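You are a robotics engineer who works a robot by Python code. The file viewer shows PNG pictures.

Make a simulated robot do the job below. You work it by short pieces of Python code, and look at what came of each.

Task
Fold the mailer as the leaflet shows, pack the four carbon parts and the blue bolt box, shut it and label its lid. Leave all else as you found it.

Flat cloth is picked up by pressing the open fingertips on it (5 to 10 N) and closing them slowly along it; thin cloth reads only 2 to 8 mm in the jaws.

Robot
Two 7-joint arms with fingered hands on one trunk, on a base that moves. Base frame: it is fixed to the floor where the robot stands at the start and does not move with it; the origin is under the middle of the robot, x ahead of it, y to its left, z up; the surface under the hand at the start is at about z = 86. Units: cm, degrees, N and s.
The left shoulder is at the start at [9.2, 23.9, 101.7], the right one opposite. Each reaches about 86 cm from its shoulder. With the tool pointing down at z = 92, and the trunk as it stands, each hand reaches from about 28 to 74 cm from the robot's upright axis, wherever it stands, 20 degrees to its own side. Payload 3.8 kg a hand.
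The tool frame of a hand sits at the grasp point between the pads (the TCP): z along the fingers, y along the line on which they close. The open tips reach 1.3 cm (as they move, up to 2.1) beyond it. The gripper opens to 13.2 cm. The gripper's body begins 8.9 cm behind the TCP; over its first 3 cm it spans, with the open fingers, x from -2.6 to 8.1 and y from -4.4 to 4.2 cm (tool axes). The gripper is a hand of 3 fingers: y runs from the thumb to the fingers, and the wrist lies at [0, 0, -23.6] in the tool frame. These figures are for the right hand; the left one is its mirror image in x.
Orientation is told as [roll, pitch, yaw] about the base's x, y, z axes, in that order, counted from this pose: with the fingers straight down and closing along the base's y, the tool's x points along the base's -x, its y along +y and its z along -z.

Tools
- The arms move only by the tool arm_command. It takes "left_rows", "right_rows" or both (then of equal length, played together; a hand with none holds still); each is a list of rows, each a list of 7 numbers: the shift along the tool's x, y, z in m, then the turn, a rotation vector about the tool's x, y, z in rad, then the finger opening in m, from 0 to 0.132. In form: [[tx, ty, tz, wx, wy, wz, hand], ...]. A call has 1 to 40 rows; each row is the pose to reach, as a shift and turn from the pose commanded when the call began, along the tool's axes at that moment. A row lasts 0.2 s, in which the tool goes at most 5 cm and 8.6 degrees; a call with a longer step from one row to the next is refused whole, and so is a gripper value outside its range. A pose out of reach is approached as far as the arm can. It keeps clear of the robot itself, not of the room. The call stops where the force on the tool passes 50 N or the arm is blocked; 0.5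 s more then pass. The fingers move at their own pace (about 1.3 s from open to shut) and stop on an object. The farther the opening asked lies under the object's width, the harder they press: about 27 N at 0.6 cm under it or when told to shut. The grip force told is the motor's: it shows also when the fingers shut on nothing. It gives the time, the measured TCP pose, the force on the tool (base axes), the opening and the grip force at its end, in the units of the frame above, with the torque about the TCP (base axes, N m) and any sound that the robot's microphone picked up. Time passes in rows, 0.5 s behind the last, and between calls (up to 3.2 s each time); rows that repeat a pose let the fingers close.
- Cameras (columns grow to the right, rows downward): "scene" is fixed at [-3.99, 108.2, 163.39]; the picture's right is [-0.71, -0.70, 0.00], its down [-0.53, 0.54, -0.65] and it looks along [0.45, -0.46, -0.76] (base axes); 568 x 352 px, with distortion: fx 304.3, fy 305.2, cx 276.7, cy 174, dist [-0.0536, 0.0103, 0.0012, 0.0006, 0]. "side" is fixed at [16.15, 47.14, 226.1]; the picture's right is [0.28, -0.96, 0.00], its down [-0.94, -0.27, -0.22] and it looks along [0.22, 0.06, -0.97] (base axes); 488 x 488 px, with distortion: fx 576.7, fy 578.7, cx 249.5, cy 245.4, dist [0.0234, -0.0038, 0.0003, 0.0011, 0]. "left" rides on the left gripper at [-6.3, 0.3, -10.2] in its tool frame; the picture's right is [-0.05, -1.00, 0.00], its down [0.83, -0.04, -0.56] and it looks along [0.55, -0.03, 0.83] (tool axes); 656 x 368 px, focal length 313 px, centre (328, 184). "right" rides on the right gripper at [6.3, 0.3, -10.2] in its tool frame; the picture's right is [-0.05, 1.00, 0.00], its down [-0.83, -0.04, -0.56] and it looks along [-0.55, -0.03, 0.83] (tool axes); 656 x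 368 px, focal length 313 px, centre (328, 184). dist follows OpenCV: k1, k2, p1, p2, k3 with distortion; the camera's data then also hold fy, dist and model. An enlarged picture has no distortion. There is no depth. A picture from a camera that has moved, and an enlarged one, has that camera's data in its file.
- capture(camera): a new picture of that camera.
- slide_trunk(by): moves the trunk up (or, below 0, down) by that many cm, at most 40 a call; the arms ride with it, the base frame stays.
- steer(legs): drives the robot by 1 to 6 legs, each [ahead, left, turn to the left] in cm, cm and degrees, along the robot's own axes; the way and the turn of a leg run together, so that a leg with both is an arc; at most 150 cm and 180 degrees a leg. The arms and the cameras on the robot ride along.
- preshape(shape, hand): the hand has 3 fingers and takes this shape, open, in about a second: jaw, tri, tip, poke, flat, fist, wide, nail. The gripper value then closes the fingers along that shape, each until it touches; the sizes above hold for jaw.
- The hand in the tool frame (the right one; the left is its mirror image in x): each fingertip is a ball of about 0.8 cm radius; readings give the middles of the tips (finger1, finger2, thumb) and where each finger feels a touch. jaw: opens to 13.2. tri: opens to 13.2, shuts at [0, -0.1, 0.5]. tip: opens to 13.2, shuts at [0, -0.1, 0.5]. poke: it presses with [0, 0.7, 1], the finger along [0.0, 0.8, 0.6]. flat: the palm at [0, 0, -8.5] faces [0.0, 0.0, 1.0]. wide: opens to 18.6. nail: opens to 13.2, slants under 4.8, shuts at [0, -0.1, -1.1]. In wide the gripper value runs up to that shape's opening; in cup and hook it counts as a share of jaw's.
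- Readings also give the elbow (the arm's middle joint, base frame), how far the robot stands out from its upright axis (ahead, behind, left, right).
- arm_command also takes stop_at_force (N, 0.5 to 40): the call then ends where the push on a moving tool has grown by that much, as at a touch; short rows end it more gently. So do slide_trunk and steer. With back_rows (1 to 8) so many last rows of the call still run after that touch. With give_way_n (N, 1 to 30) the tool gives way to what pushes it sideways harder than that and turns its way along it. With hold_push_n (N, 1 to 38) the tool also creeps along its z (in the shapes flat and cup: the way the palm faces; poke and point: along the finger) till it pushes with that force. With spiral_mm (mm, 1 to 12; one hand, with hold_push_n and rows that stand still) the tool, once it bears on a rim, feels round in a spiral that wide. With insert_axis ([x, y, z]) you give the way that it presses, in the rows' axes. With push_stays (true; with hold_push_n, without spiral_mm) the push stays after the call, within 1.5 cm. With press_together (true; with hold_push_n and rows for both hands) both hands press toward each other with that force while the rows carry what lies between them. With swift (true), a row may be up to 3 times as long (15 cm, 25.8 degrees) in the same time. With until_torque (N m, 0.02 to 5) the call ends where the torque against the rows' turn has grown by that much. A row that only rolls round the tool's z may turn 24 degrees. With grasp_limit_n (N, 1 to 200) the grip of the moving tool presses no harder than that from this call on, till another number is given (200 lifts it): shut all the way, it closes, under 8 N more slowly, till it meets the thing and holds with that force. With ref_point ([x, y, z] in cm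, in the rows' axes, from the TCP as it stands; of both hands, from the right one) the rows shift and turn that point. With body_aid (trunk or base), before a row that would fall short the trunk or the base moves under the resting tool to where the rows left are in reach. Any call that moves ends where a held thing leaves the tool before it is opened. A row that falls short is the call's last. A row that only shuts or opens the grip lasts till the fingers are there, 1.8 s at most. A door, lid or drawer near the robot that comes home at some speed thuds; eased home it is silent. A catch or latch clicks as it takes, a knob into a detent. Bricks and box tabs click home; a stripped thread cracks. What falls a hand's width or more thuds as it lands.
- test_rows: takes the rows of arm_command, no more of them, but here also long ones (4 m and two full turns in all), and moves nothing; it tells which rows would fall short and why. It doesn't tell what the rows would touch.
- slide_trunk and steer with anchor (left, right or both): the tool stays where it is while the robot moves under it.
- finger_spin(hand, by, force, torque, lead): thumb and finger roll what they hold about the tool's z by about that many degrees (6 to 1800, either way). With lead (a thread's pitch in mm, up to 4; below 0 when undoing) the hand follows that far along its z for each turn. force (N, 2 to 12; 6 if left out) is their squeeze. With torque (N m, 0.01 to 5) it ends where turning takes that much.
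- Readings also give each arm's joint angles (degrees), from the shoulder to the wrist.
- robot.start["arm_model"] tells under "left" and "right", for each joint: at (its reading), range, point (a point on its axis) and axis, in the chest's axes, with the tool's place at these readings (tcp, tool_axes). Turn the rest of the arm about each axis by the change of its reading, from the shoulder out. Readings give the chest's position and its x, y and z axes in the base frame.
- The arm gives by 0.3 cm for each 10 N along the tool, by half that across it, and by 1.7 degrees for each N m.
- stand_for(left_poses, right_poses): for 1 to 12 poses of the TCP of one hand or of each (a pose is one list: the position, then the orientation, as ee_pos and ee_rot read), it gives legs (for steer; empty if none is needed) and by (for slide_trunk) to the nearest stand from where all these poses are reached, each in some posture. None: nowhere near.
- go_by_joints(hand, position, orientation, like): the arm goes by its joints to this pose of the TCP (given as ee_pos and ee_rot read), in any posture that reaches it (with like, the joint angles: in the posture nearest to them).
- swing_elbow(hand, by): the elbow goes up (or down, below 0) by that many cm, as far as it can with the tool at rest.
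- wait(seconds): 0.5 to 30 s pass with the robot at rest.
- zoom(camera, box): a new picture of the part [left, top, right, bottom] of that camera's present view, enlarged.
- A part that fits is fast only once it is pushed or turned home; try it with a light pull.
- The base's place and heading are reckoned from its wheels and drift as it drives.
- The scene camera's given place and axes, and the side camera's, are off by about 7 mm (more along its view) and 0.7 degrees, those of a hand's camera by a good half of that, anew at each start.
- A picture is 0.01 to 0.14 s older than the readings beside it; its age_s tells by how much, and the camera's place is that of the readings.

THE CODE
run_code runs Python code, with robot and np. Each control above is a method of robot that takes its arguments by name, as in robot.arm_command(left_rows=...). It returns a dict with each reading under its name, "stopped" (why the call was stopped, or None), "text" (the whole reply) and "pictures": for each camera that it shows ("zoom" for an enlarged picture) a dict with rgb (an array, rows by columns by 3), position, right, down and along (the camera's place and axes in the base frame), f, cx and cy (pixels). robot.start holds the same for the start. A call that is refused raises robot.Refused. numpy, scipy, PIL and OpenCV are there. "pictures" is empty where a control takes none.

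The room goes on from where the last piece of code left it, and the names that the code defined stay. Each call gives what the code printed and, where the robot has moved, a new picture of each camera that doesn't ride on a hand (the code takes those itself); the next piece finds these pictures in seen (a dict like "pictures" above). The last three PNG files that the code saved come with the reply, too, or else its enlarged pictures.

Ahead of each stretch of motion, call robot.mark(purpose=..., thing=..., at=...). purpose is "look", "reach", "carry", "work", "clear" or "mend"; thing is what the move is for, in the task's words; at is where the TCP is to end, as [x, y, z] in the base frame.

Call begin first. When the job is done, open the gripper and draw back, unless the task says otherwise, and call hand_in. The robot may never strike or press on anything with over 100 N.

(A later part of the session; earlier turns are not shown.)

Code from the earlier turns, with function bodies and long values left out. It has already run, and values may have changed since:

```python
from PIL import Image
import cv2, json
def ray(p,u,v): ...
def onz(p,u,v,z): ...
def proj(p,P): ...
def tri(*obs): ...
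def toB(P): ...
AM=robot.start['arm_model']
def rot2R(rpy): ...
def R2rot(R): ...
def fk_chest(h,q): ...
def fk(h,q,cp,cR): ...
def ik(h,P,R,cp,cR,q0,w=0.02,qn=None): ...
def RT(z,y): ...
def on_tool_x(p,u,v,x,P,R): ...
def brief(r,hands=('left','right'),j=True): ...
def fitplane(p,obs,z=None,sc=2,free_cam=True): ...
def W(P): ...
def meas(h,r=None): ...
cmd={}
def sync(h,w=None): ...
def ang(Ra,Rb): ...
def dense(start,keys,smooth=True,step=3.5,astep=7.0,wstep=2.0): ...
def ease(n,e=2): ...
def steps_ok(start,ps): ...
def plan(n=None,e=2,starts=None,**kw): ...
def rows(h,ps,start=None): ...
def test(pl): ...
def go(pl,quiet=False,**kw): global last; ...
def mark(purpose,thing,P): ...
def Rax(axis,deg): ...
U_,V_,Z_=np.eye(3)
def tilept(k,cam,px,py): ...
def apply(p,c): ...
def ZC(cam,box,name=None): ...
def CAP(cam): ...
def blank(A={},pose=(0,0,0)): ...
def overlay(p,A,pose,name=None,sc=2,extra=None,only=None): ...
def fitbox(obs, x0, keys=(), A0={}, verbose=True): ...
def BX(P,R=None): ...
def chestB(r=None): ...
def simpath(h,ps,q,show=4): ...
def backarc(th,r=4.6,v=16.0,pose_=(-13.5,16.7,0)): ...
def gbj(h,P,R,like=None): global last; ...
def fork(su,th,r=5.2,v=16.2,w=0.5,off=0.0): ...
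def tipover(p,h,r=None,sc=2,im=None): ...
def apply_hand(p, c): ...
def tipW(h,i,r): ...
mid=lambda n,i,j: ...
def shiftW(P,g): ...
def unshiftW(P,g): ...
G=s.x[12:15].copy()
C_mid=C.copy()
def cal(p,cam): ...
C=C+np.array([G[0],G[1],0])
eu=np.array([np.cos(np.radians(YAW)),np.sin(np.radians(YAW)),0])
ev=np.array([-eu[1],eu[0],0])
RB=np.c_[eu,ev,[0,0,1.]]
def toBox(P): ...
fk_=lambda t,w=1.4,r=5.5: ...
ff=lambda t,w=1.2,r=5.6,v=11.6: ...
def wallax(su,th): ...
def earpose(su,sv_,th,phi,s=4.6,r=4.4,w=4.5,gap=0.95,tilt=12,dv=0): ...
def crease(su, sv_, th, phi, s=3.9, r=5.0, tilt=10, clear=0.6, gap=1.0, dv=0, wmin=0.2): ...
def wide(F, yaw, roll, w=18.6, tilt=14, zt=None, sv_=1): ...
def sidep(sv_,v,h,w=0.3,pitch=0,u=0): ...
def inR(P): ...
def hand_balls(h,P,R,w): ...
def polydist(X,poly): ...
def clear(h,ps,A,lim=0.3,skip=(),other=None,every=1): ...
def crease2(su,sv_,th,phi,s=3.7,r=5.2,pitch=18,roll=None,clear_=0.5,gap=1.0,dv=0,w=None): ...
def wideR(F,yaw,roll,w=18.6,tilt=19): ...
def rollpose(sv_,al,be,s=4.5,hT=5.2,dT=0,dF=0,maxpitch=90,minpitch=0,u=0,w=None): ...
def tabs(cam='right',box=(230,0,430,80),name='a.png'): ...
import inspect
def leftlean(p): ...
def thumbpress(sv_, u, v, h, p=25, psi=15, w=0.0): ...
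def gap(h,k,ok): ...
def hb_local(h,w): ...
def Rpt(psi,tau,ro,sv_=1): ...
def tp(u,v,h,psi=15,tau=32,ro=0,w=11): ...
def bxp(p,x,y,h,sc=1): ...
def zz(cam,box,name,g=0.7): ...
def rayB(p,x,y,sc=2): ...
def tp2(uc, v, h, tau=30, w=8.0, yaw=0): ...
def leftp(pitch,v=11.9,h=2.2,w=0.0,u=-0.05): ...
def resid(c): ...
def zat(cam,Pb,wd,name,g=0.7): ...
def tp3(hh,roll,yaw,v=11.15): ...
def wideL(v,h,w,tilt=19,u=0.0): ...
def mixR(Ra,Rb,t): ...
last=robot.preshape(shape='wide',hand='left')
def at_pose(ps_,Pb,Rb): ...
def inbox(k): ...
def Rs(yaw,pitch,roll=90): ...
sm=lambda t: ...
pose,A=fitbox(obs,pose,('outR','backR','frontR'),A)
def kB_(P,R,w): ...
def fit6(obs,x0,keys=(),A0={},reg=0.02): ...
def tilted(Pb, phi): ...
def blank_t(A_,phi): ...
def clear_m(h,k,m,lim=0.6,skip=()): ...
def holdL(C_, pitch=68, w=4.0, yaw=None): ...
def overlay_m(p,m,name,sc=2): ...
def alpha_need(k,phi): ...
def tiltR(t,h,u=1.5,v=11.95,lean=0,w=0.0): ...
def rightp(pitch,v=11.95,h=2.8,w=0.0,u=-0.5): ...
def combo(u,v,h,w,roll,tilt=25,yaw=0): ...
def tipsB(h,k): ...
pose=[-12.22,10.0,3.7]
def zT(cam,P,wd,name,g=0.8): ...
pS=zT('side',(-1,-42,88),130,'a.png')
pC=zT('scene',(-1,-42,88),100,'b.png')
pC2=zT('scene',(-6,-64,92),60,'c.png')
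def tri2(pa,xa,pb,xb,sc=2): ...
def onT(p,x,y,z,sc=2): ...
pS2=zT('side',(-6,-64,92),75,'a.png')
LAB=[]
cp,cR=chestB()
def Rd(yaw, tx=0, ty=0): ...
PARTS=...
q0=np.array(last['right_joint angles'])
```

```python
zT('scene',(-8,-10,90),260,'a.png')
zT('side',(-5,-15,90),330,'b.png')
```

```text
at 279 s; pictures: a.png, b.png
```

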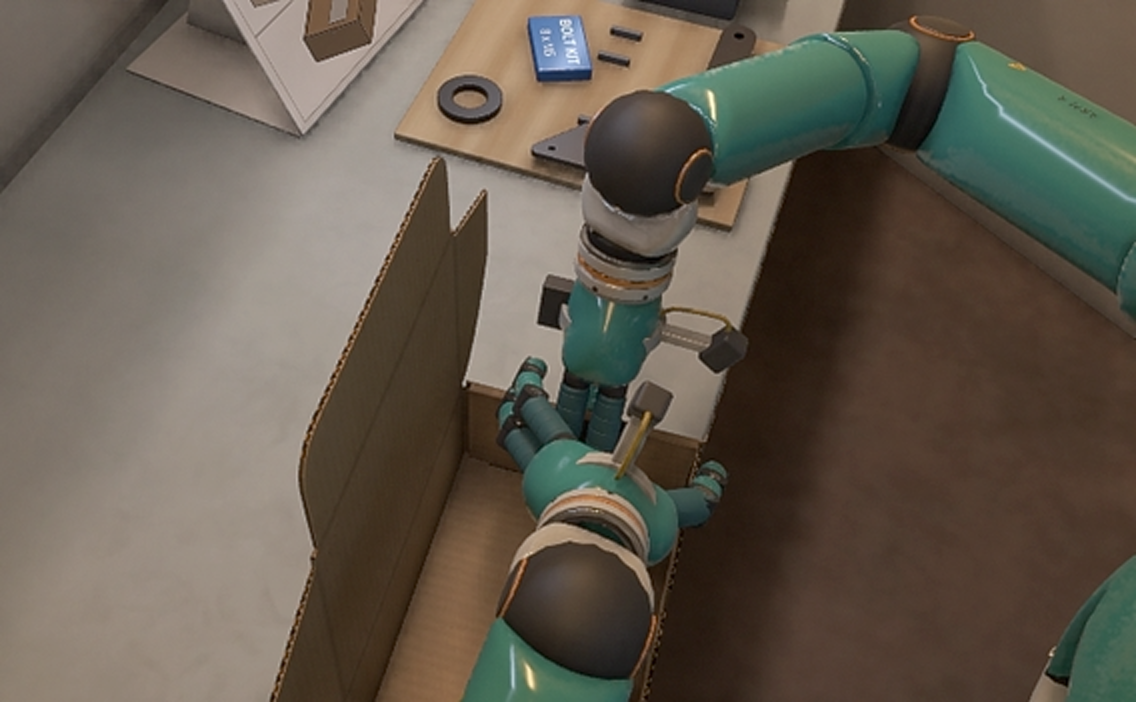

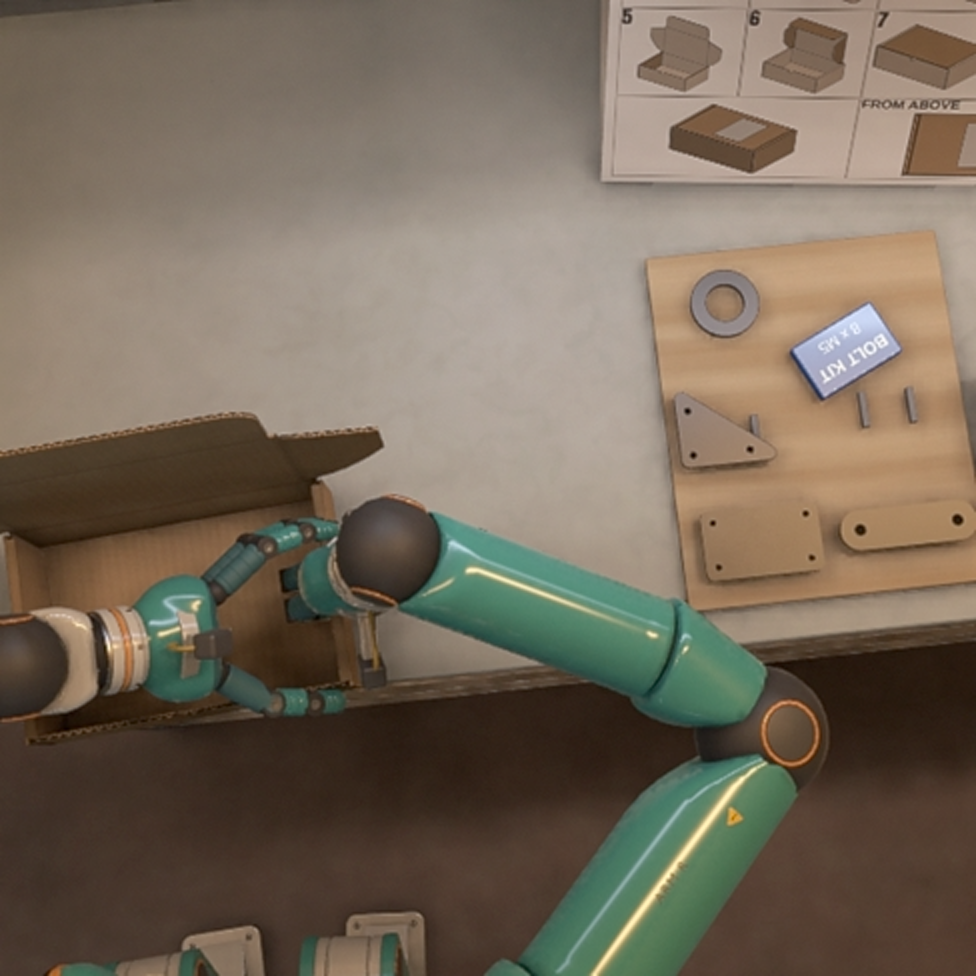

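```python
p=CAP('side'); Image.fromarray(cv2.resize(p['rgb'],None,fx=2,fy=2)).save('a.png')
q=proj(p,W(np.array([22,-50,95.]))); print(q)
z=zz('side',[340,0,488,148],'b.png',1.0)
zT('side',(-3,-48,88),150,'c.png')
print(eu,ev,C,RB)
```

```text
[367.14 168.35]
[0.93 0.38 0.  ] [-0.38  0.93  0.  ] [33.18 71.53 86.3 ] [[ 0.93 -0.38  0.  ]
 [ 0.38  0.93  0.  ]
 [ 0.    0.    1.  ]]
at 279 s; pictures: a.png, b.png, c.png
```

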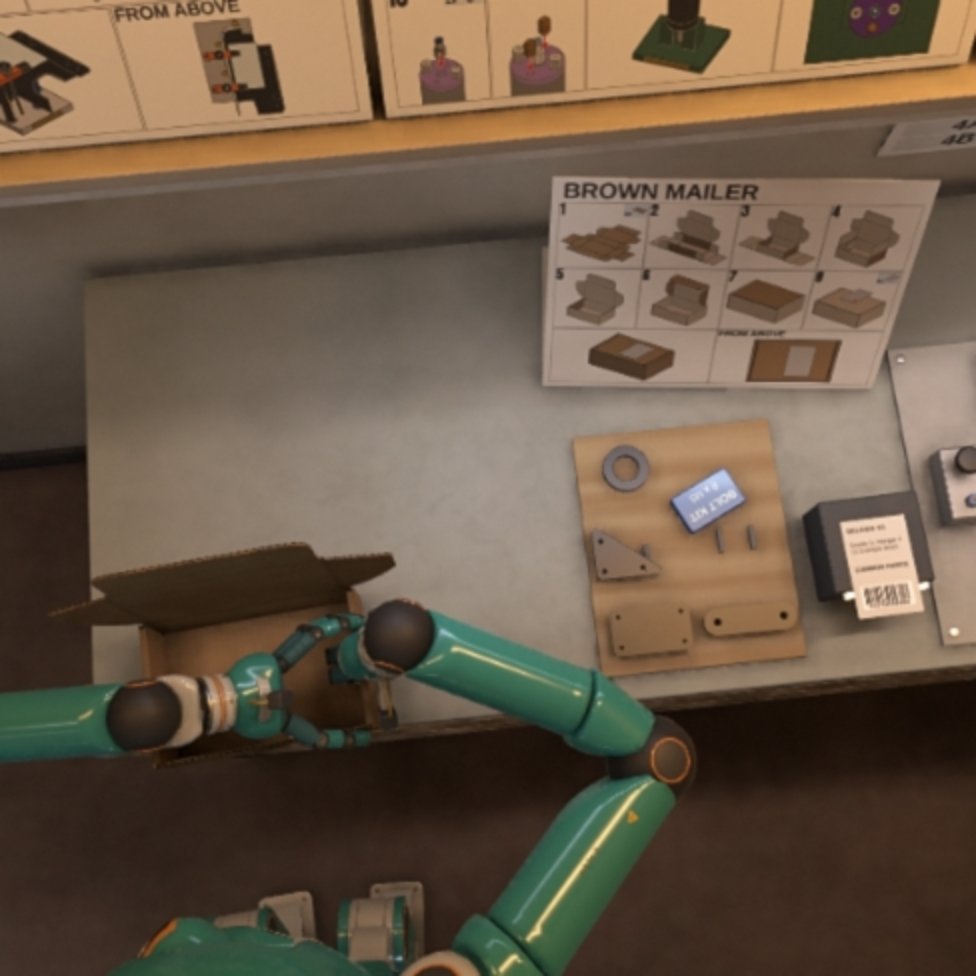

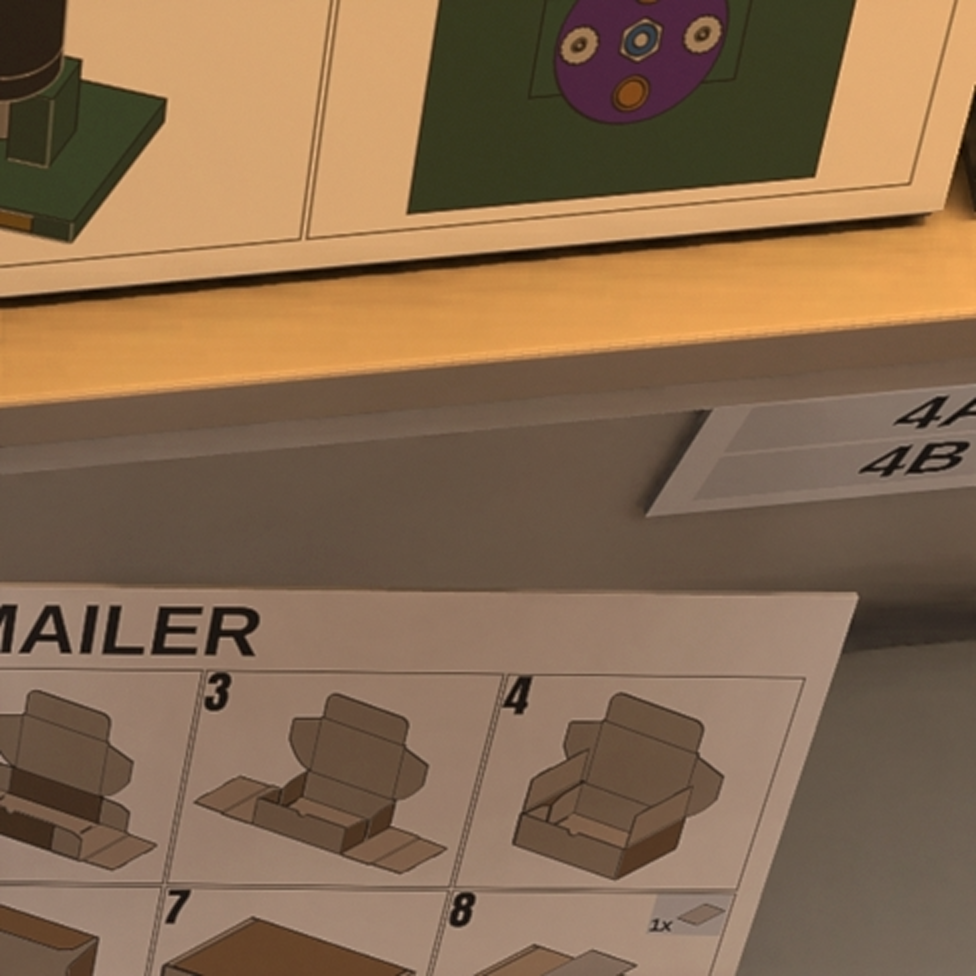

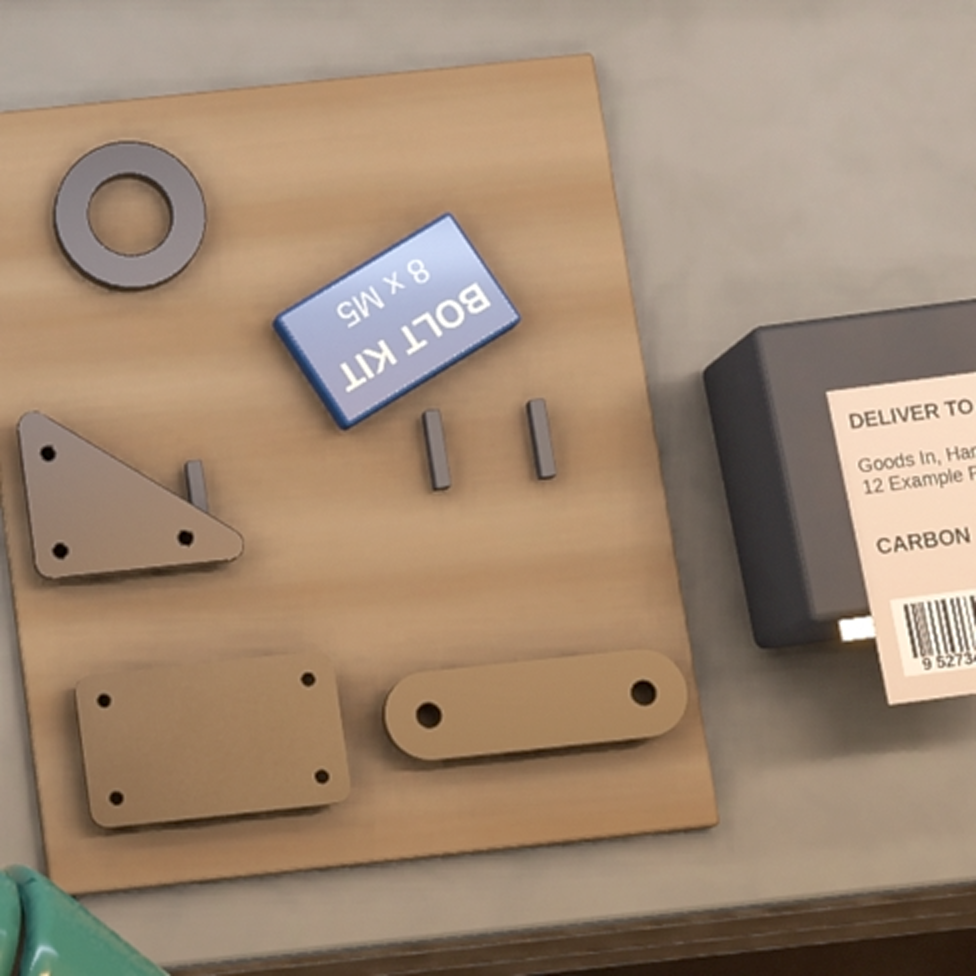

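```python
z=zz('side',[275,110,365,200],'a.png',1.0)
z=zz('side',[355,110,445,200],'b.png',1.0)
```

```text
at 279 s; pictures: a.png, b.png
```

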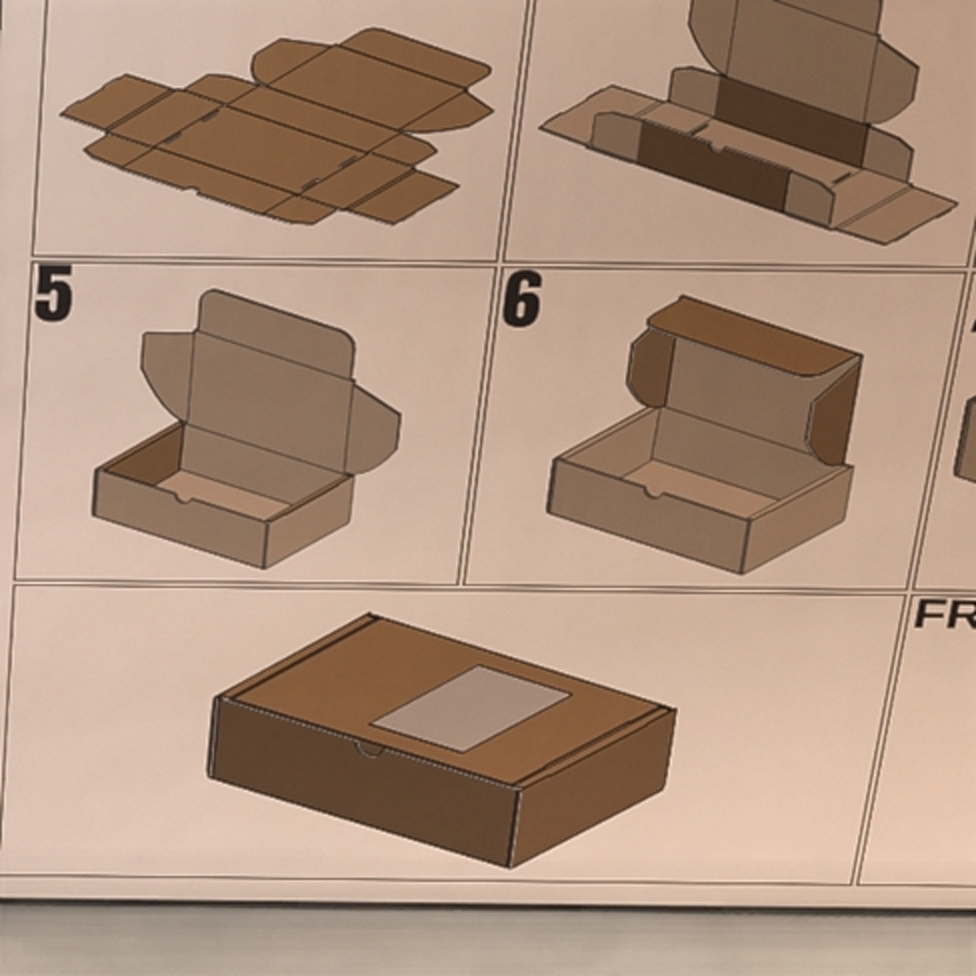

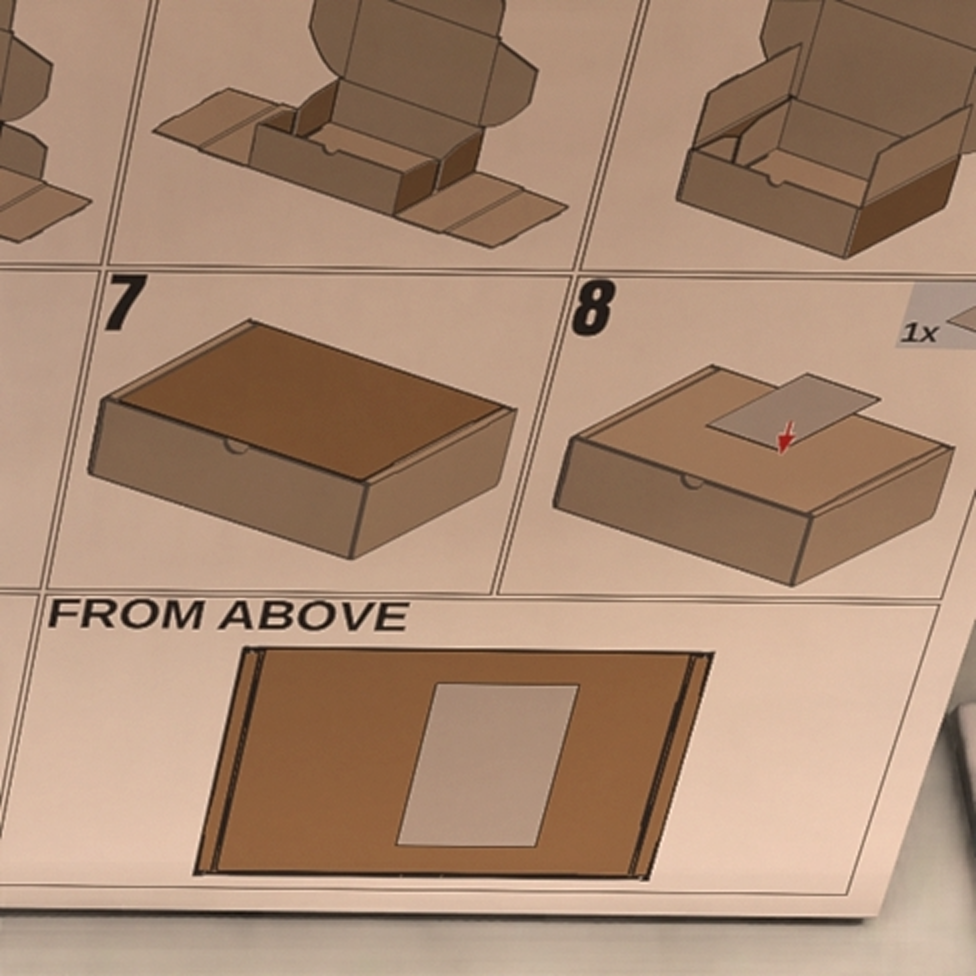

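```python
print(AM['right']['range'],AM['left']['range'])
print(chestB())
print(G,C_mid)
def ikbest(h,P,R,cp,cR,n=12,seed=0,q0=None):
    rg=np.array(AM[h]['range']); rs=np.random.RandomState(seed); out=[]
    for i in range(n):
        q,e=ik(h,P,R,cp,cR,np.array(last[h+'_joint angles']) if (i==0 and q0 is None) else (q0 if i==0 else rg[:,0]+(rg[:,1]-rg[:,0])*rs.uniform(.1,.9,7)))
        m=np.min(np.minimum(q-rg[:,0],rg[:,1]-q))
        if e<0.3 and not any(np.abs(q-o[1]).max()<25 for o in out): out.append((m,q))
    return sorted(out,key=lambda o:-o[0])
```

```text
[[-66.0, 170.0], [-23.0, 147.0], [-147.0, 147.0], [2.0, 144.0], [-164.0, 164.0], [-115.0, 115.0], [-172.0, 172.0]] [[-66.0, 170.0], [-23.0, 147.0], [-147.0, 147.0], [2.0, 144.0], [-164.0, 164.0], [-115.0, 115.0], [-172.0, 172.0]]
(array([-51.49,  14.45, 110.74]), array([[ 0.92,  0.01,  0.39],
       [-0.01,  1.  , -0.  ],
       [-0.39, -0.  ,  0.92]]))
[-0.67 -0.02  0.6 ] [33.85 71.55 86.3 ]
at 279 s; pictures: none, as the robot has not moved
```

```python
HL=np.array([7.85,0,7.65])
def lidax(th):
    t=np.radians(th); return np.array([-np.cos(t),0,np.sin(t)]),np.array([-np.sin(t),0,-np.cos(t)])
def wingp(sg,th,ph,w,s=11.0,d=4.6,dl=20,fo=1,back=0,ps_=None):
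    es,ed=lidax(th); p=np.radians(ph); ew=sg*V_*np.cos(p)+ed*np.sin(p); nw=sg*V_*np.sin(p)-ed*np.cos(p)
    z=-(es*np.cos(np.radians(dl))+ew*np.sin(np.radians(dl))); R=RT(z,fo*nw)
    P=HL+s*es+sg*11.15*V_+d*ew-R@np.array([0,-0.05,0.4+back])
    return [*at_pose(ps_ if ps_ is not None else pose,P,R),w]
cp0,cR0=chestB()
def chk(h,ks,dch,q0=None,label=''):
    cp=cp0+np.array(dch); 
    sols=ikbest(h,ks[0][0],ks[0][1],cp,cR0,n=8) if q0 is None else [(0,np.array(q0,float))]
    if not sols: print(label,h,'no solution')
    for m,q in sols[:2]:
        s=''
        for k in ks:
            q,e=ik(h,k[0],k[1],cp,cR0,q); s+='\n     %s e%.1f elb %s'%(q.round(0),e,fk(h,q,cp,cR0)[2][3].round(0))
        print(label,h,s)
ps_=[0,-6,0]
for dl in (10,25,40):
  for fo in (1,-1):
    ks=[wingp(-1,88,0,0,dl=dl,fo=fo,ps_=ps_),wingp(-1,88,45,0,dl=dl,fo=fo,ps_=ps_),wingp(-1,85,95,0,dl=dl,fo=fo,ps_=ps_),wingp(-1,65,95,0,dl=dl,fo=fo,ps_=ps_),wingp(-1,45,95,0,dl=dl,fo=fo,ps_=ps_)]
    chk('right',ks,(0,-20,0),label='wing dl%d fo%d'%(dl,fo))
```

```text
wing dl10 fo1 right 
     [ 126.   54.  -83.   61.  -67.   92. -144.] e0.0 elb [-19. -40. 123.]
     [128.  61. -84.  82. -72.  85. -86.] e0.0 elb [-21. -44. 124.]
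     [132.  57. -86.  91. -80.  86. -23.] e0.0 elb [-20. -41. 126.]
     [ 127.   64.  -83.  120. -105.   81.    2.] e0.0 elb [-22. -45. 124.]
     [ 124.   62.  -94.  139. -137.   88.   27.] e0.0 elb [-21. -45. 122.]
wing dl10 fo1 right 
     [124.  54. -80.  61. 111. -94.  36.] e0.0 elb [-19. -41. 122.]
     [125.  61. -80.  82. 106. -87.  94.] e0.0 elb [-21. -44. 123.]
     [132.  57. -86.  91. 100. -86. 157.] e0.0 elb [-20. -41. 125.]
     [  99.   54.  -47.  120.   63. -106.  172.] e0.0 elb [-18. -44. 111.]
     [  77.   43.  -41.  138.   23. -115.  166.] e0.0 elb [-21. -43.  98.]
wing dl10 fo-1 right 
     [129.  54. -88.  62. -63.  90.  35.] e0.0 elb [-19. -40. 124.]
     [129.  61. -86.  83. -71.  84.  94.] e0.0 elb [-21. -44. 124.]
     [135.  57. -90.  91. -78.  83. 157.] e0.0 elb [-21. -41. 127.]
     [  99.   53.  -47.  120. -118.  106.  172.] e0.0 elb [-18. -44. 111.]
     [  81.   47.  -45.  138. -153.  113.  172.] e0.0 elb [-20. -44. 101.]
wing dl10 fo-1 right 
     [ 123.   53.  -76.   62.  109.  -95. -143.] e0.0 elb [-18. -41. 121.]
     [125.  61. -79.  82. 105. -88. -85.] e0.0 elb [-21. -44. 123.]
     [130.  56. -83.  91.  99. -88. -23.] e0.0 elb [-20. -41. 125.]
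     [125.  64. -81. 120.  75. -82.   1.] e0.0 elb [-22. -45. 123.]
     [122.  62. -91. 139.  42. -90.  25.] e0.0 elb [-20. -45. 121.]
wing dl25 fo1 right 
     [ 116.   59.  -70.   63.  -63.   89. -147.] e0.0 elb [-19. -44. 119.]
     [118.  71. -72.  96. -79.  73. -82.] e0.0 elb [-24. -49. 121.]
     [129.  61. -83. 107. -97.  83. -10.] e0.0 elb [-21. -44. 125.]
     [ 127.   63.  -88.  131. -124.   85.   15.] e0.0 elb [-21. -45. 123.]
     [ 131.   52. -113.  142. -155.   98.   45.] e0.0 elb [-19. -39. 124.]
wing dl25 fo1 right 
     [115.  59. -67.  63. 115. -90.  33.] e0.0 elb [-19. -44. 119.]
     [114.  70. -68.  96.  99. -76.  99.] e0.0 elb [-23. -49. 120.]
     [123.  60. -75. 107.  80. -88. 169.] e0.0 elb [-20. -44. 122.]
     [  90.   49.  -44.  130.   41. -111.  172.] e0.0 elb [-19. -44. 106.]
     [ 44.   2. -22. 140. -29. -96. 113.] e0.0 elb [-35. -27.  80.]
wing dl25 fo-1 right 
     [121.  60. -81.  64. -56.  85.  31.] e0.0 elb [-20. -44. 121.]
     [119.  71. -75.  97. -78.  72.  98.] e0.0 elb [-24. -49. 121.]
     [126.  60. -79. 107. -98.  85. 170.] e0.0 elb [-21. -44. 123.]
     [  91.   49.  -44.  130. -139.  111.  172.] e0.0 elb [-19. -44. 106.]
     [  81.   50.  -50.  142. -164.  110.  172.] e3.5 elb [-21. -45. 102.]
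wing dl25 fo-1 right 
     [ 112.   58.  -61.   63.  111.  -93. -145.] e0.0 elb [-19. -44. 117.]
     [113.  70. -66.  96.  99. -76. -81.] e0.0 elb [-23. -49. 119.]
     [127.  60. -80. 107.  82. -84. -10.] e0.0 elb [-21. -44. 124.]
     [125.  63. -85. 131.  55. -86.  15.] e0.0 elb [-21. -45. 123.]
     [ 121.   55. -102.  142.   22. -102.   35.] e0.0 elb [-18. -42. 119.]
wing dl40 fo1 right 
     [103.  60. -51.  63. 118. -88.  30.] e0.0 elb [-20. -47. 114.]
     [ 98.  76. -52. 107.  91. -63. 101.] e0.0 elb [-26. -53. 115.]
     [ 104.   55.  -54.  119.   54. -102.  172.] e0.0 elb [-18. -44. 113.]
     [  74.   38.  -38.  137.    7. -115.  155.] e0.0 elb [-21. -41.  96.]
     [ 33.   7. -29. 139. -40. -73. 123.] e0.0 elb [-41. -30.  78.]
wing dl40 fo1 right 
     [ 104.   61.  -55.   63.  -59.   87. -151.] e0.0 elb [-20. -47. 115.]
     [103.  78. -59. 107. -86.  60. -79.] e0.0 elb [-27. -54. 117.]
     [ 127.   62.  -83.  119. -115.   84.    3.] e0.0 elb [-21. -45. 124.]
     [ 129.   59.  -99.  138. -144.   92.   30.] e0.0 elb [-20. -43. 124.]
     [ 146.   26. -140.  139. -154.  106.   79.] e0.0 elb [-19. -24. 128.]
wing dl40 fo-1 right 
     [113.  64. -74.  64. -47.  80.  24.] e0.0 elb [-21. -47. 118.]
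     [107.  79. -65. 108. -85.  57. 101.] e0.0 elb [-27. -53. 118.]
     [ 104.   55.  -53.  119. -126.  102.  172.] e0.0 elb [-18. -44. 113.]
     [  85.   48.  -50.  137. -162.  112.  172.] e0.0 elb [-19. -44. 103.]
     [  84.   56.  -52.  144. -164.  106.  172.] e9.8 elb [-21. -47. 105.]
wing dl40 fo-1 right 
     [  99.   58.  -43.   64.  112.  -92. -148.] e0.0 elb [-20. -46. 112.]
     [ 96.  75. -49. 107.  90. -65. -79.] e0.0 elb [-26. -53. 114.]
     [124.  62. -79. 119.  64. -86.   2.] e0.0 elb [-21. -45. 122.]
     [124.  59. -94. 138.  35. -95.  26.] e0.0 elb [-20. -44. 122.]
     [ 126.   42. -121.  140.    9. -115.   51.] e0.0 elb [-16. -35. 120.]
at 279 s; pictures: none, as the robot has not moved
```

```python
ps_=[2.5,-6,0]; dch=(0,-20,0)
qR=np.array(last['right_joint angles']); qL=np.array(last['left_joint angles'])
ks=[[np.array([-10.98,-36.37,88.5]),Rd(-90),0],[np.array([2.5,-1,87.7]),Rd(-90),0],[np.array([3.9,-45.45,88]),Rd(-65.4),0],[np.array([2.5,-11.5,87.7]),Rd(-90),0],
    [np.array([-2,-32.73,88.5]),Rd(-129),0],[np.array([2.5,-1,88.7]),Rd(-129),0],[np.array([-10.97,-48.28,88.5]),Rd(-90),0],[np.array([9.08,-36.04,88.2]),Rd(-90),0],[np.array([9.08,-36.04,88.2]),Rd(-45),0],[np.array([2.5,-1,89.7]),Rd(-45),0]]
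chk('right',ks,dch,q0=np.array([90,60,-40,90,100,-95,40.]),label='pack')
for h,sg in (('right',-1),('left',1)):
    ks=[wingp(sg,88,0,0,dl=10,fo=-1,ps_=ps_),wingp(sg,88,45,0,dl=10,fo=-1,ps_=ps_),wingp(sg,85,95,0,dl=10,fo=-1,ps_=ps_),wingp(sg,65,95,0,dl=10,fo=-1,ps_=ps_),wingp(sg,45,95,0,dl=10,fo=-1,ps_=ps_)]
    chk(h,ks,dch,q0=np.array([120,53,-70,62,109,-95,-143.]),label='wing')
def tuckp(th,ph,r,pitch,yaw=0,v=0,w=5,ps_=None,off=0.95):
    es,ed=lidax(th); p=np.radians(ph); et=es*np.cos(p)+ed*np.sin(p); nt=es*np.sin(p)-ed*np.cos(p)
    X=HL+15.35*es+r*et+off*nt+v*V_
    R=Rax(Z_,yaw)@RT((np.cos(np.radians(pitch)),0,-np.sin(np.radians(pitch))),(0,1,0))
    return [*at_pose(ps_ if ps_ is not None else pose,X-R@np.array([1.2,w/2+0.8,0.5]),R),w]
for yaw in (0,25):
    ks=[tuckp(45,0,6,85,yaw,ps_=ps_),tuckp(45,40,5.7,55,yaw,ps_=ps_),tuckp(43,75,5.3,30,yaw,ps_=ps_),tuckp(40,112,5,30,yaw,ps_=ps_),tuckp(23,108,4.5,30,yaw,ps_=ps_)]
    chk('right',ks,dch,q0=np.array([120,53,-70,90,109,-95,-20.]),label='tuck yaw %d'%yaw)
for yaw in (0,-30,30):
  for up in (1,-1):
    ks=[[np.array([-11.7,-63.2,93.6]),Rax(Z_,yaw)@RT((np.cos(.15),0,-np.sin(.15)),(0,0,up)),0],[np.array([-2.1,-7.9,96.5]),Rax(Z_,yaw)@RT((np.cos(.4),0,-np.sin(.4)),(0,0,up)),0]]
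    chk('right',ks,dch,q0=np.array([40,40,0,110,20,-60,90.*up]),label='label yaw %d up %d'%(yaw,up))
```

```text
pack right 
     [ 94.  89. -71. 118.  96. -82.  51.] e0.0 elb [-32. -57. 116.]
     [116.  23. -83.  59.  97. -85.  60.] e0.0 elb [-15. -25. 114.]
     [102.  75. -81.  72. 100. -83.  -5.] e0.0 elb [-25. -53. 115.]
     [114.  40. -85.  76.  99. -82.  58.] e0.0 elb [-15. -35. 115.]
     [107.  74. -84.  98.  99. -81.  85.] e0.0 elb [-25. -52. 117.]
     [118.  23. -84.  59. 100. -85.  99.] e0.0 elb [-15. -25. 114.]
     [ 91. 102. -75. 109. 100. -77.  28.] e0.0 elb [-38. -59. 118.]
     [106.  59. -82.  60.  99. -85.  24.] e0.0 elb [-19. -45. 114.]
     [107.  59. -82.  60.  99. -85. -21.] e0.0 elb [-19. -45. 114.]
     [119.  23. -83.  59. 100. -86.  14.] e0.0 elb [-15. -25. 115.]
wing right 
     [ 123.   48.  -76.   50.  107.  -97. -149.] e0.0 elb [-17. -38. 121.]
     [125.  57. -79.  75. 105. -88. -89.] e0.0 elb [-20. -42. 122.]
     [129.  54. -83.  84.  98. -87. -27.] e0.0 elb [-19. -40. 124.]
     [124.  62. -81. 115.  74. -81.  -3.] e0.0 elb [-21. -45. 123.]
     [119.  62. -89. 134.  41. -87.  21.] e0.0 elb [-20. -45. 120.]
wing left 
     [ 123.   49.  -76.   52.  107.  -96. -147.] e0.0 elb [-17.  27. 121.]
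     [125.  58. -79.  76. 105. -88. -88.] e0.0 elb [-19.  31. 123.]
     [129.  54. -83.  85.  98. -88. -25.] e0.0 elb [-19.  28. 124.]
     [125.  62. -82. 115.  74. -82.  -1.] e0.0 elb [-20.  33. 123.]
     [120.  61. -90. 134.  42. -88.  22.] e0.0 elb [-19.  33. 120.]
tuck yaw 0 right 
     [138.  46. -82.  80. 113. -97. -25.] e0.0 elb [-19. -35. 128.]
     [136.  54. -80. 118.  83. -87.   4.] e0.0 elb [-21. -39. 128.]
     [137.  48. -94. 136.  51. -94.  31.] e0.0 elb [-19. -36. 127.]
     [132.  46. -97. 133.  44. -93.  31.] e0.0 elb [-18. -36. 125.]
     [ 131.   42. -103.  134.   40.  -94.   38.] e0.0 elb [-17. -34. 123.]
tuck yaw 25 right 
     [136.  44. -80.  76. 112. -96. -52.] e0.0 elb [-19. -34. 127.]
     [125.  61. -71. 118.  83. -78. -26.] e0.0 elb [-21. -44. 123.]
     [108.  64. -69. 139.  40. -76.  -6.] e0.0 elb [-21. -47. 116.]
     [101.  62. -69. 136.  34. -73.  -9.] e0.0 elb [-20. -47. 113.]
     [ 95.  60. -70. 138.  26. -76.  -8.] e0.0 elb [-20. -47. 109.]
label yaw 0 up 1 right 
     [  2.  31.  54. 114.  82. -48. -36.] e0.0 elb [-58. -48.  84.]
     [ 50.  -2. -31. 127. -33. -96.  28.] e0.0 elb [-33. -23.  82.]
label yaw 0 up -1 right 
     [-29.  60.  37. 113. -24.   5. -85.] e0.0 elb [-64. -58. 102.]
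     [ 121.   40.  -98.  129. -153.  101.  121.] e0.0 elb [-16. -34. 118.]
label yaw -30 up 1 right 
     [-10.  45.  30. 131.  -5. -45.  58.] e0.0 elb [-61. -53.  91.]
     [  58.  -15.  -33.  105.  -63. -107.   44.] e0.0 elb [-32. -16.  85.]
label yaw -30 up -1 right 
     [-19.  59.  26. 130. -15. -48. -98.] e0.0 elb [-61. -58.  98.]
     [  59.  -13.  -34.  105.  -61. -109. -135.] e0.0 elb [-32. -16.  86.]
label yaw 30 up 1 right 
     [-18.  69.  33.  83. -16.  53.  85.] e0.0 elb [-58. -60. 103.]
     [ 61.  42. -37. 135.  17. -75.  48.] e0.0 elb [-26. -45.  92.]
label yaw 30 up -1 right 
     [-14.  65.  36.  83. -26.  55. -89.] e0.0 elb [-58. -60. 100.]
     [  76.   55.  -55.  136.   16.  -69. -113.] e0.0 elb [-23. -48. 101.]
at 279 s; pictures: none, as the robot has not moved
```

```python
def Rf(pitch,yaw=0,roll=0):
    p=np.radians(pitch); R=Rax(Z_,yaw)@RT((np.cos(p),0,-np.sin(p)),(0,1,0)); return R@Rax(Z_,roll)
P0,R0l,_=cmd['left']
Rw=Rf(68,-15)
k1=[P0+np.array([-0.3,0.5,1.7]),R0l,13.2]
k2=[P0+np.array([-0.6,5,4.5]),R0l,13.2]
k3=[P0+np.array([-1.5,16,10]),mixR(R0l,Rw,0.3),10]
k4=[np.array([-12,37,108.]),Rw,4]
plL=plan(left=[k1,k2,k3,k4],e=3)
print(len(plL['left']))
clear('left',plL['left'],A,lim=0.5,other=cmd['right'])
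simpath('left',plL['left'],qL,show=3); r=test(plL)
```

```text
18
left 0 [ -2.2 -10.7   8.6] ['front/thtip+ -0.6', 'inR/f2tip 0.2']
left 1 [ -2.3 -10.    9.9] ['front/thtip -0.0']
0 [-13.7  -0.8  94.8] [ 83.  39. -54. 119.  66. -50.  85.] 0.0 elbow [-18.  48.  99.]
3 [-14.2   5.2  99.1] [ 80.  47. -44. 128.  74. -56.  87.] 0.0 elbow [-20.  53. 101.]
6 [-15.   13.8 103.5] [ 85.  61. -35. 139.  79. -67. 112.] 0.0 elbow [-22.  58. 107.]
9 [-14.8  21.6 105.7] [ 93.  78. -35. 142.  91. -71. 128.] 0.0 elbow [-26.  63. 115.]
12 [-14.   29.  107.3] [105.  90. -44. 138. 102. -76. 135.] 0.0 elbow [-31.  65. 120.]
15 [-12.5  35.4 108. ] [118.  94. -59. 132. 105. -85. 141.] 0.0 elbow [-33.  65. 122.]
17 [-12.  37. 108.] [121.  94. -63. 130. 105. -87. 142.] 0.0 elbow [-33.  65. 123.]
18 rows: every row is in reach
left fingertips at the last pose, as now bent (base frame): [[8.8, 107.8, 107.8], [6.6, 107.4, 106.9], [9.3, 94.3, 107.5]]
at 279 s; pictures: scene, side
```

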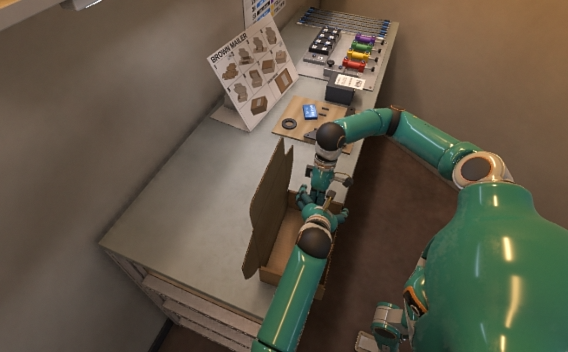

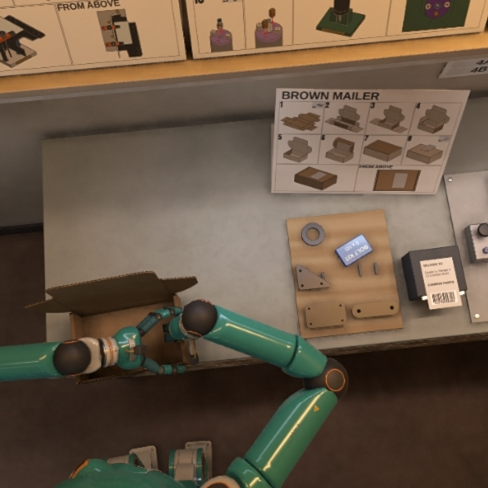

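```python
Rw=Rf(68,-15,180)
k1=[P0+np.array([-0.9,0.2,1.2]),R0l,14.4]
k2=[P0+np.array([-1.2,3,4.5]),R0l,14.4]
k3=[P0+np.array([-1.5,14,11]),mixR(R0l,Rw,0.25),12]
k4=[np.array([-12,37,108.]),Rw,4]
plL=plan(left=[k1,k2,k3,k4],e=3)
print(len(plL['left']))
clear('left',plL['left'],A,lim=0.5,other=cmd['right'])
simpath('left',plL['left'],qL,show=3)
# drag of the box by the right hand
gb=inbox(cmd['right']); print(gb[0])
goal=[2.5,-6,0]
def dragkeys(n):
    out=[];poses=[]
    for t in ease(n,4):
        p_=np.array(pose)+(np.array(goal)-np.array(pose))*t; poses.append(p_)
        P,R=at_pose(p_,gb[0],gb[1]); out.append([P,R,0])
    return out,poses
dk,dposes=dragkeys(15)
simpath('right',dk,qR,show=4)
n0=8; nL=len(plL['left'])
plA={'left':plL['left'][:n0]}
rest=plL['left'][n0:]; rest=rest+[rest[-1]]*(len(dk)-len(rest))
print(len(rest),len(dk))
for i,(k,p_) in enumerate(zip(rest,dposes)):
    m={n:p for n,p in blank(A,p_).items() if not n.startswith('slot')}
    h_=clear_m('left',k,m,2.5)
    if h_: print(i,h_)
```

```text
22
left 0 [ -2.3 -10.8   7.9] ['backR/f2tip 0.0', 'front/thdip -0.6', 'outR/f2tip 0.1', 'inR/f2tip -0.4']
left 1 [ -2.8 -10.7   8.5] ['front/thdip 0.3', 'inR/f2tip 0.4']
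0 [-13.8  -0.9  94.1] [ 82.  38. -54. 119.  65. -50.  85.] 0.0 elbow [-18.  48.  99.]
3 [-14.8   2.6  98.9] [ 83.  44. -47. 125.  73. -55.  84.] 0.0 elbow [-18.  50. 101.]
6 [-15.   10.7 104.2] [ 93.  58. -43. 124. 100. -63.  58.] 0.0 elbow [-20.  56. 110.]
9 [-14.9  17.6 105.8] [100.  69. -45. 123. 113. -72.  34.] 0.0 elbow [-22.  59. 115.]
12 [-14.5  24.  106.9] [110.  78. -53. 122. 118. -79.  11.] 0.0 elbow [-25.  61. 120.]
15 [-13.8  29.8 107.6] [118.  85. -60. 124. 116. -85.  -9.] 0.0 elbow [-29.  63. 122.]
18 [-12.7  34.8 108. ] [120.  91. -61. 127. 110. -88. -28.] 0.0 elbow [-32.  64. 123.]
21 [-12.  37. 108.] [118.  94. -60. 130. 105. -88. -38.] 0.0 elbow [-33.  65. 122.]
[ -0.5  -12.27   3.  ]
0 [-11.7  -2.6  89.3] [ 91.  76. -62. 121.  99. -77. -29.] 0.0 elbow [-26. -34. 113.]
4 [-8.1 -6.6 89.3] [ 97.  80. -71. 112. 104. -74. -40.] 0.0 elbow [-28. -35. 115.]
8 [ -3.1 -12.5  89.3] [ 96.  80. -71.  98. 107. -77. -53.] 0.0 elbow [-28. -35. 114.]
12 [  1.2 -17.4  89.3] [ 96.  77. -71.  83. 108. -80. -65.] 0.0 elbow [-27. -34. 114.]
14 [  2.  -18.3  89.3] [ 96.  77. -71.  80. 109. -81. -67.] 0.0 elbow [-26. -34. 114.]
15 15
at 279 s; pictures: none, as the robot has not moved
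```

```python
mark('clear','mailer',k4[0])
plA={'left':plL['left'][:n0],'right':[list(cmd['right'])]*n0}
r=go(plA,grasp_limit_n=20)
ok=(r['stopped'] is None) and np.linalg.norm(r['left_force'])<3 and np.linalg.norm(r['right_force'])<6
print(ok, r['right_touch'])
if ok:
    mark('carry','mailer',dk[-1][0])
    r=go({'left':rest,'right':dk},grasp_limit_n=20)
    print(r['right_touch'],r['right_fingertips'])
pS=zT('scene',(2.5,-6,95),150,'a.png'); pD=zT('side',(2.5,-6,90),190,'b.png')
pLc=CAP('left'); Image.fromarray(overlay(pLc,A,goal)).save('c.png')
```

```text
t 281.6 stopped: None
left B [-14.77  12.93 104.83] rot [28.6, -33.8, -112.0] F [0.1, -0.4, 0.1] T [-0.01, 0.02, 0.0] w 11.58 gf 0.1 ('q', [97.0, 62.7, -45.2, 123.1, 106.0, -65.2, 49.0])
right B [-11.96  -2.27  89.29] rot [13.8, -0.2, 26.0] F [-0.3, -0.8, 1.7] T [0.01, -0.04, -0.01] w 0.97 gf 20.2 ('q', [71.3, 63.4, -33.6, 119.9, 90.1, -96.5, -27.1])
  > right_touch: [[1.19, 0.61, 0.31], [-1.21, 0.64, 0.26], [-0.01, -0.42, 0.41]]
  > left joints allow a turn about the tool's z of: [220.0, -130.0]
  > right joints allow a turn about the tool's z of: [200.0, -140.0]
True [[1.19, 0.61, 0.31], [-1.21, 0.64, 0.26], [-0.01, -0.42, 0.41]]
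t 285.1 stopped: None
left B [-11.71  36.9  108.05] rot [-0.2, 21.7, -172.5] F [0.0, 0.3, -0.1] T [0.0, 0.01, 0.03] w 3.96 gf 0.0 ('q', [98.4, 86.2, -34.4, 128.1, 101.9, -98.9, -35.0])
right B [  2.19 -18.24  89.31] rot [14.0, -0.2, 22.4] F [-0.6, -0.1, 0.2] T [-0.04, -0.01, 0.01] w 0.92 gf 20.1 ('q', [76.0, 66.5, -33.5, 78.7, 89.1, -98.3, -64.4])
  > right_touch: [[1.08, 0.63, 0.32], [-1.24, 0.71, 0.45], [0.02, -0.26, 0.43]]
  > left joints allow a turn about the tool's z of: [140.0, -210.0]
  > right joints allow a turn about the tool's z of: [230.0, -100.0]
[[1.08, 0.63, 0.32], [-1.24, 0.71, 0.45], [0.02, -0.26, 0.43]] [[1.16, 1.17, 0.39], [-1.14, 1.15, 0.41], [-0.05, -0.94, 0.15]]
at 285 s; pictures: scene, side, a.png, b.png, c.png
```

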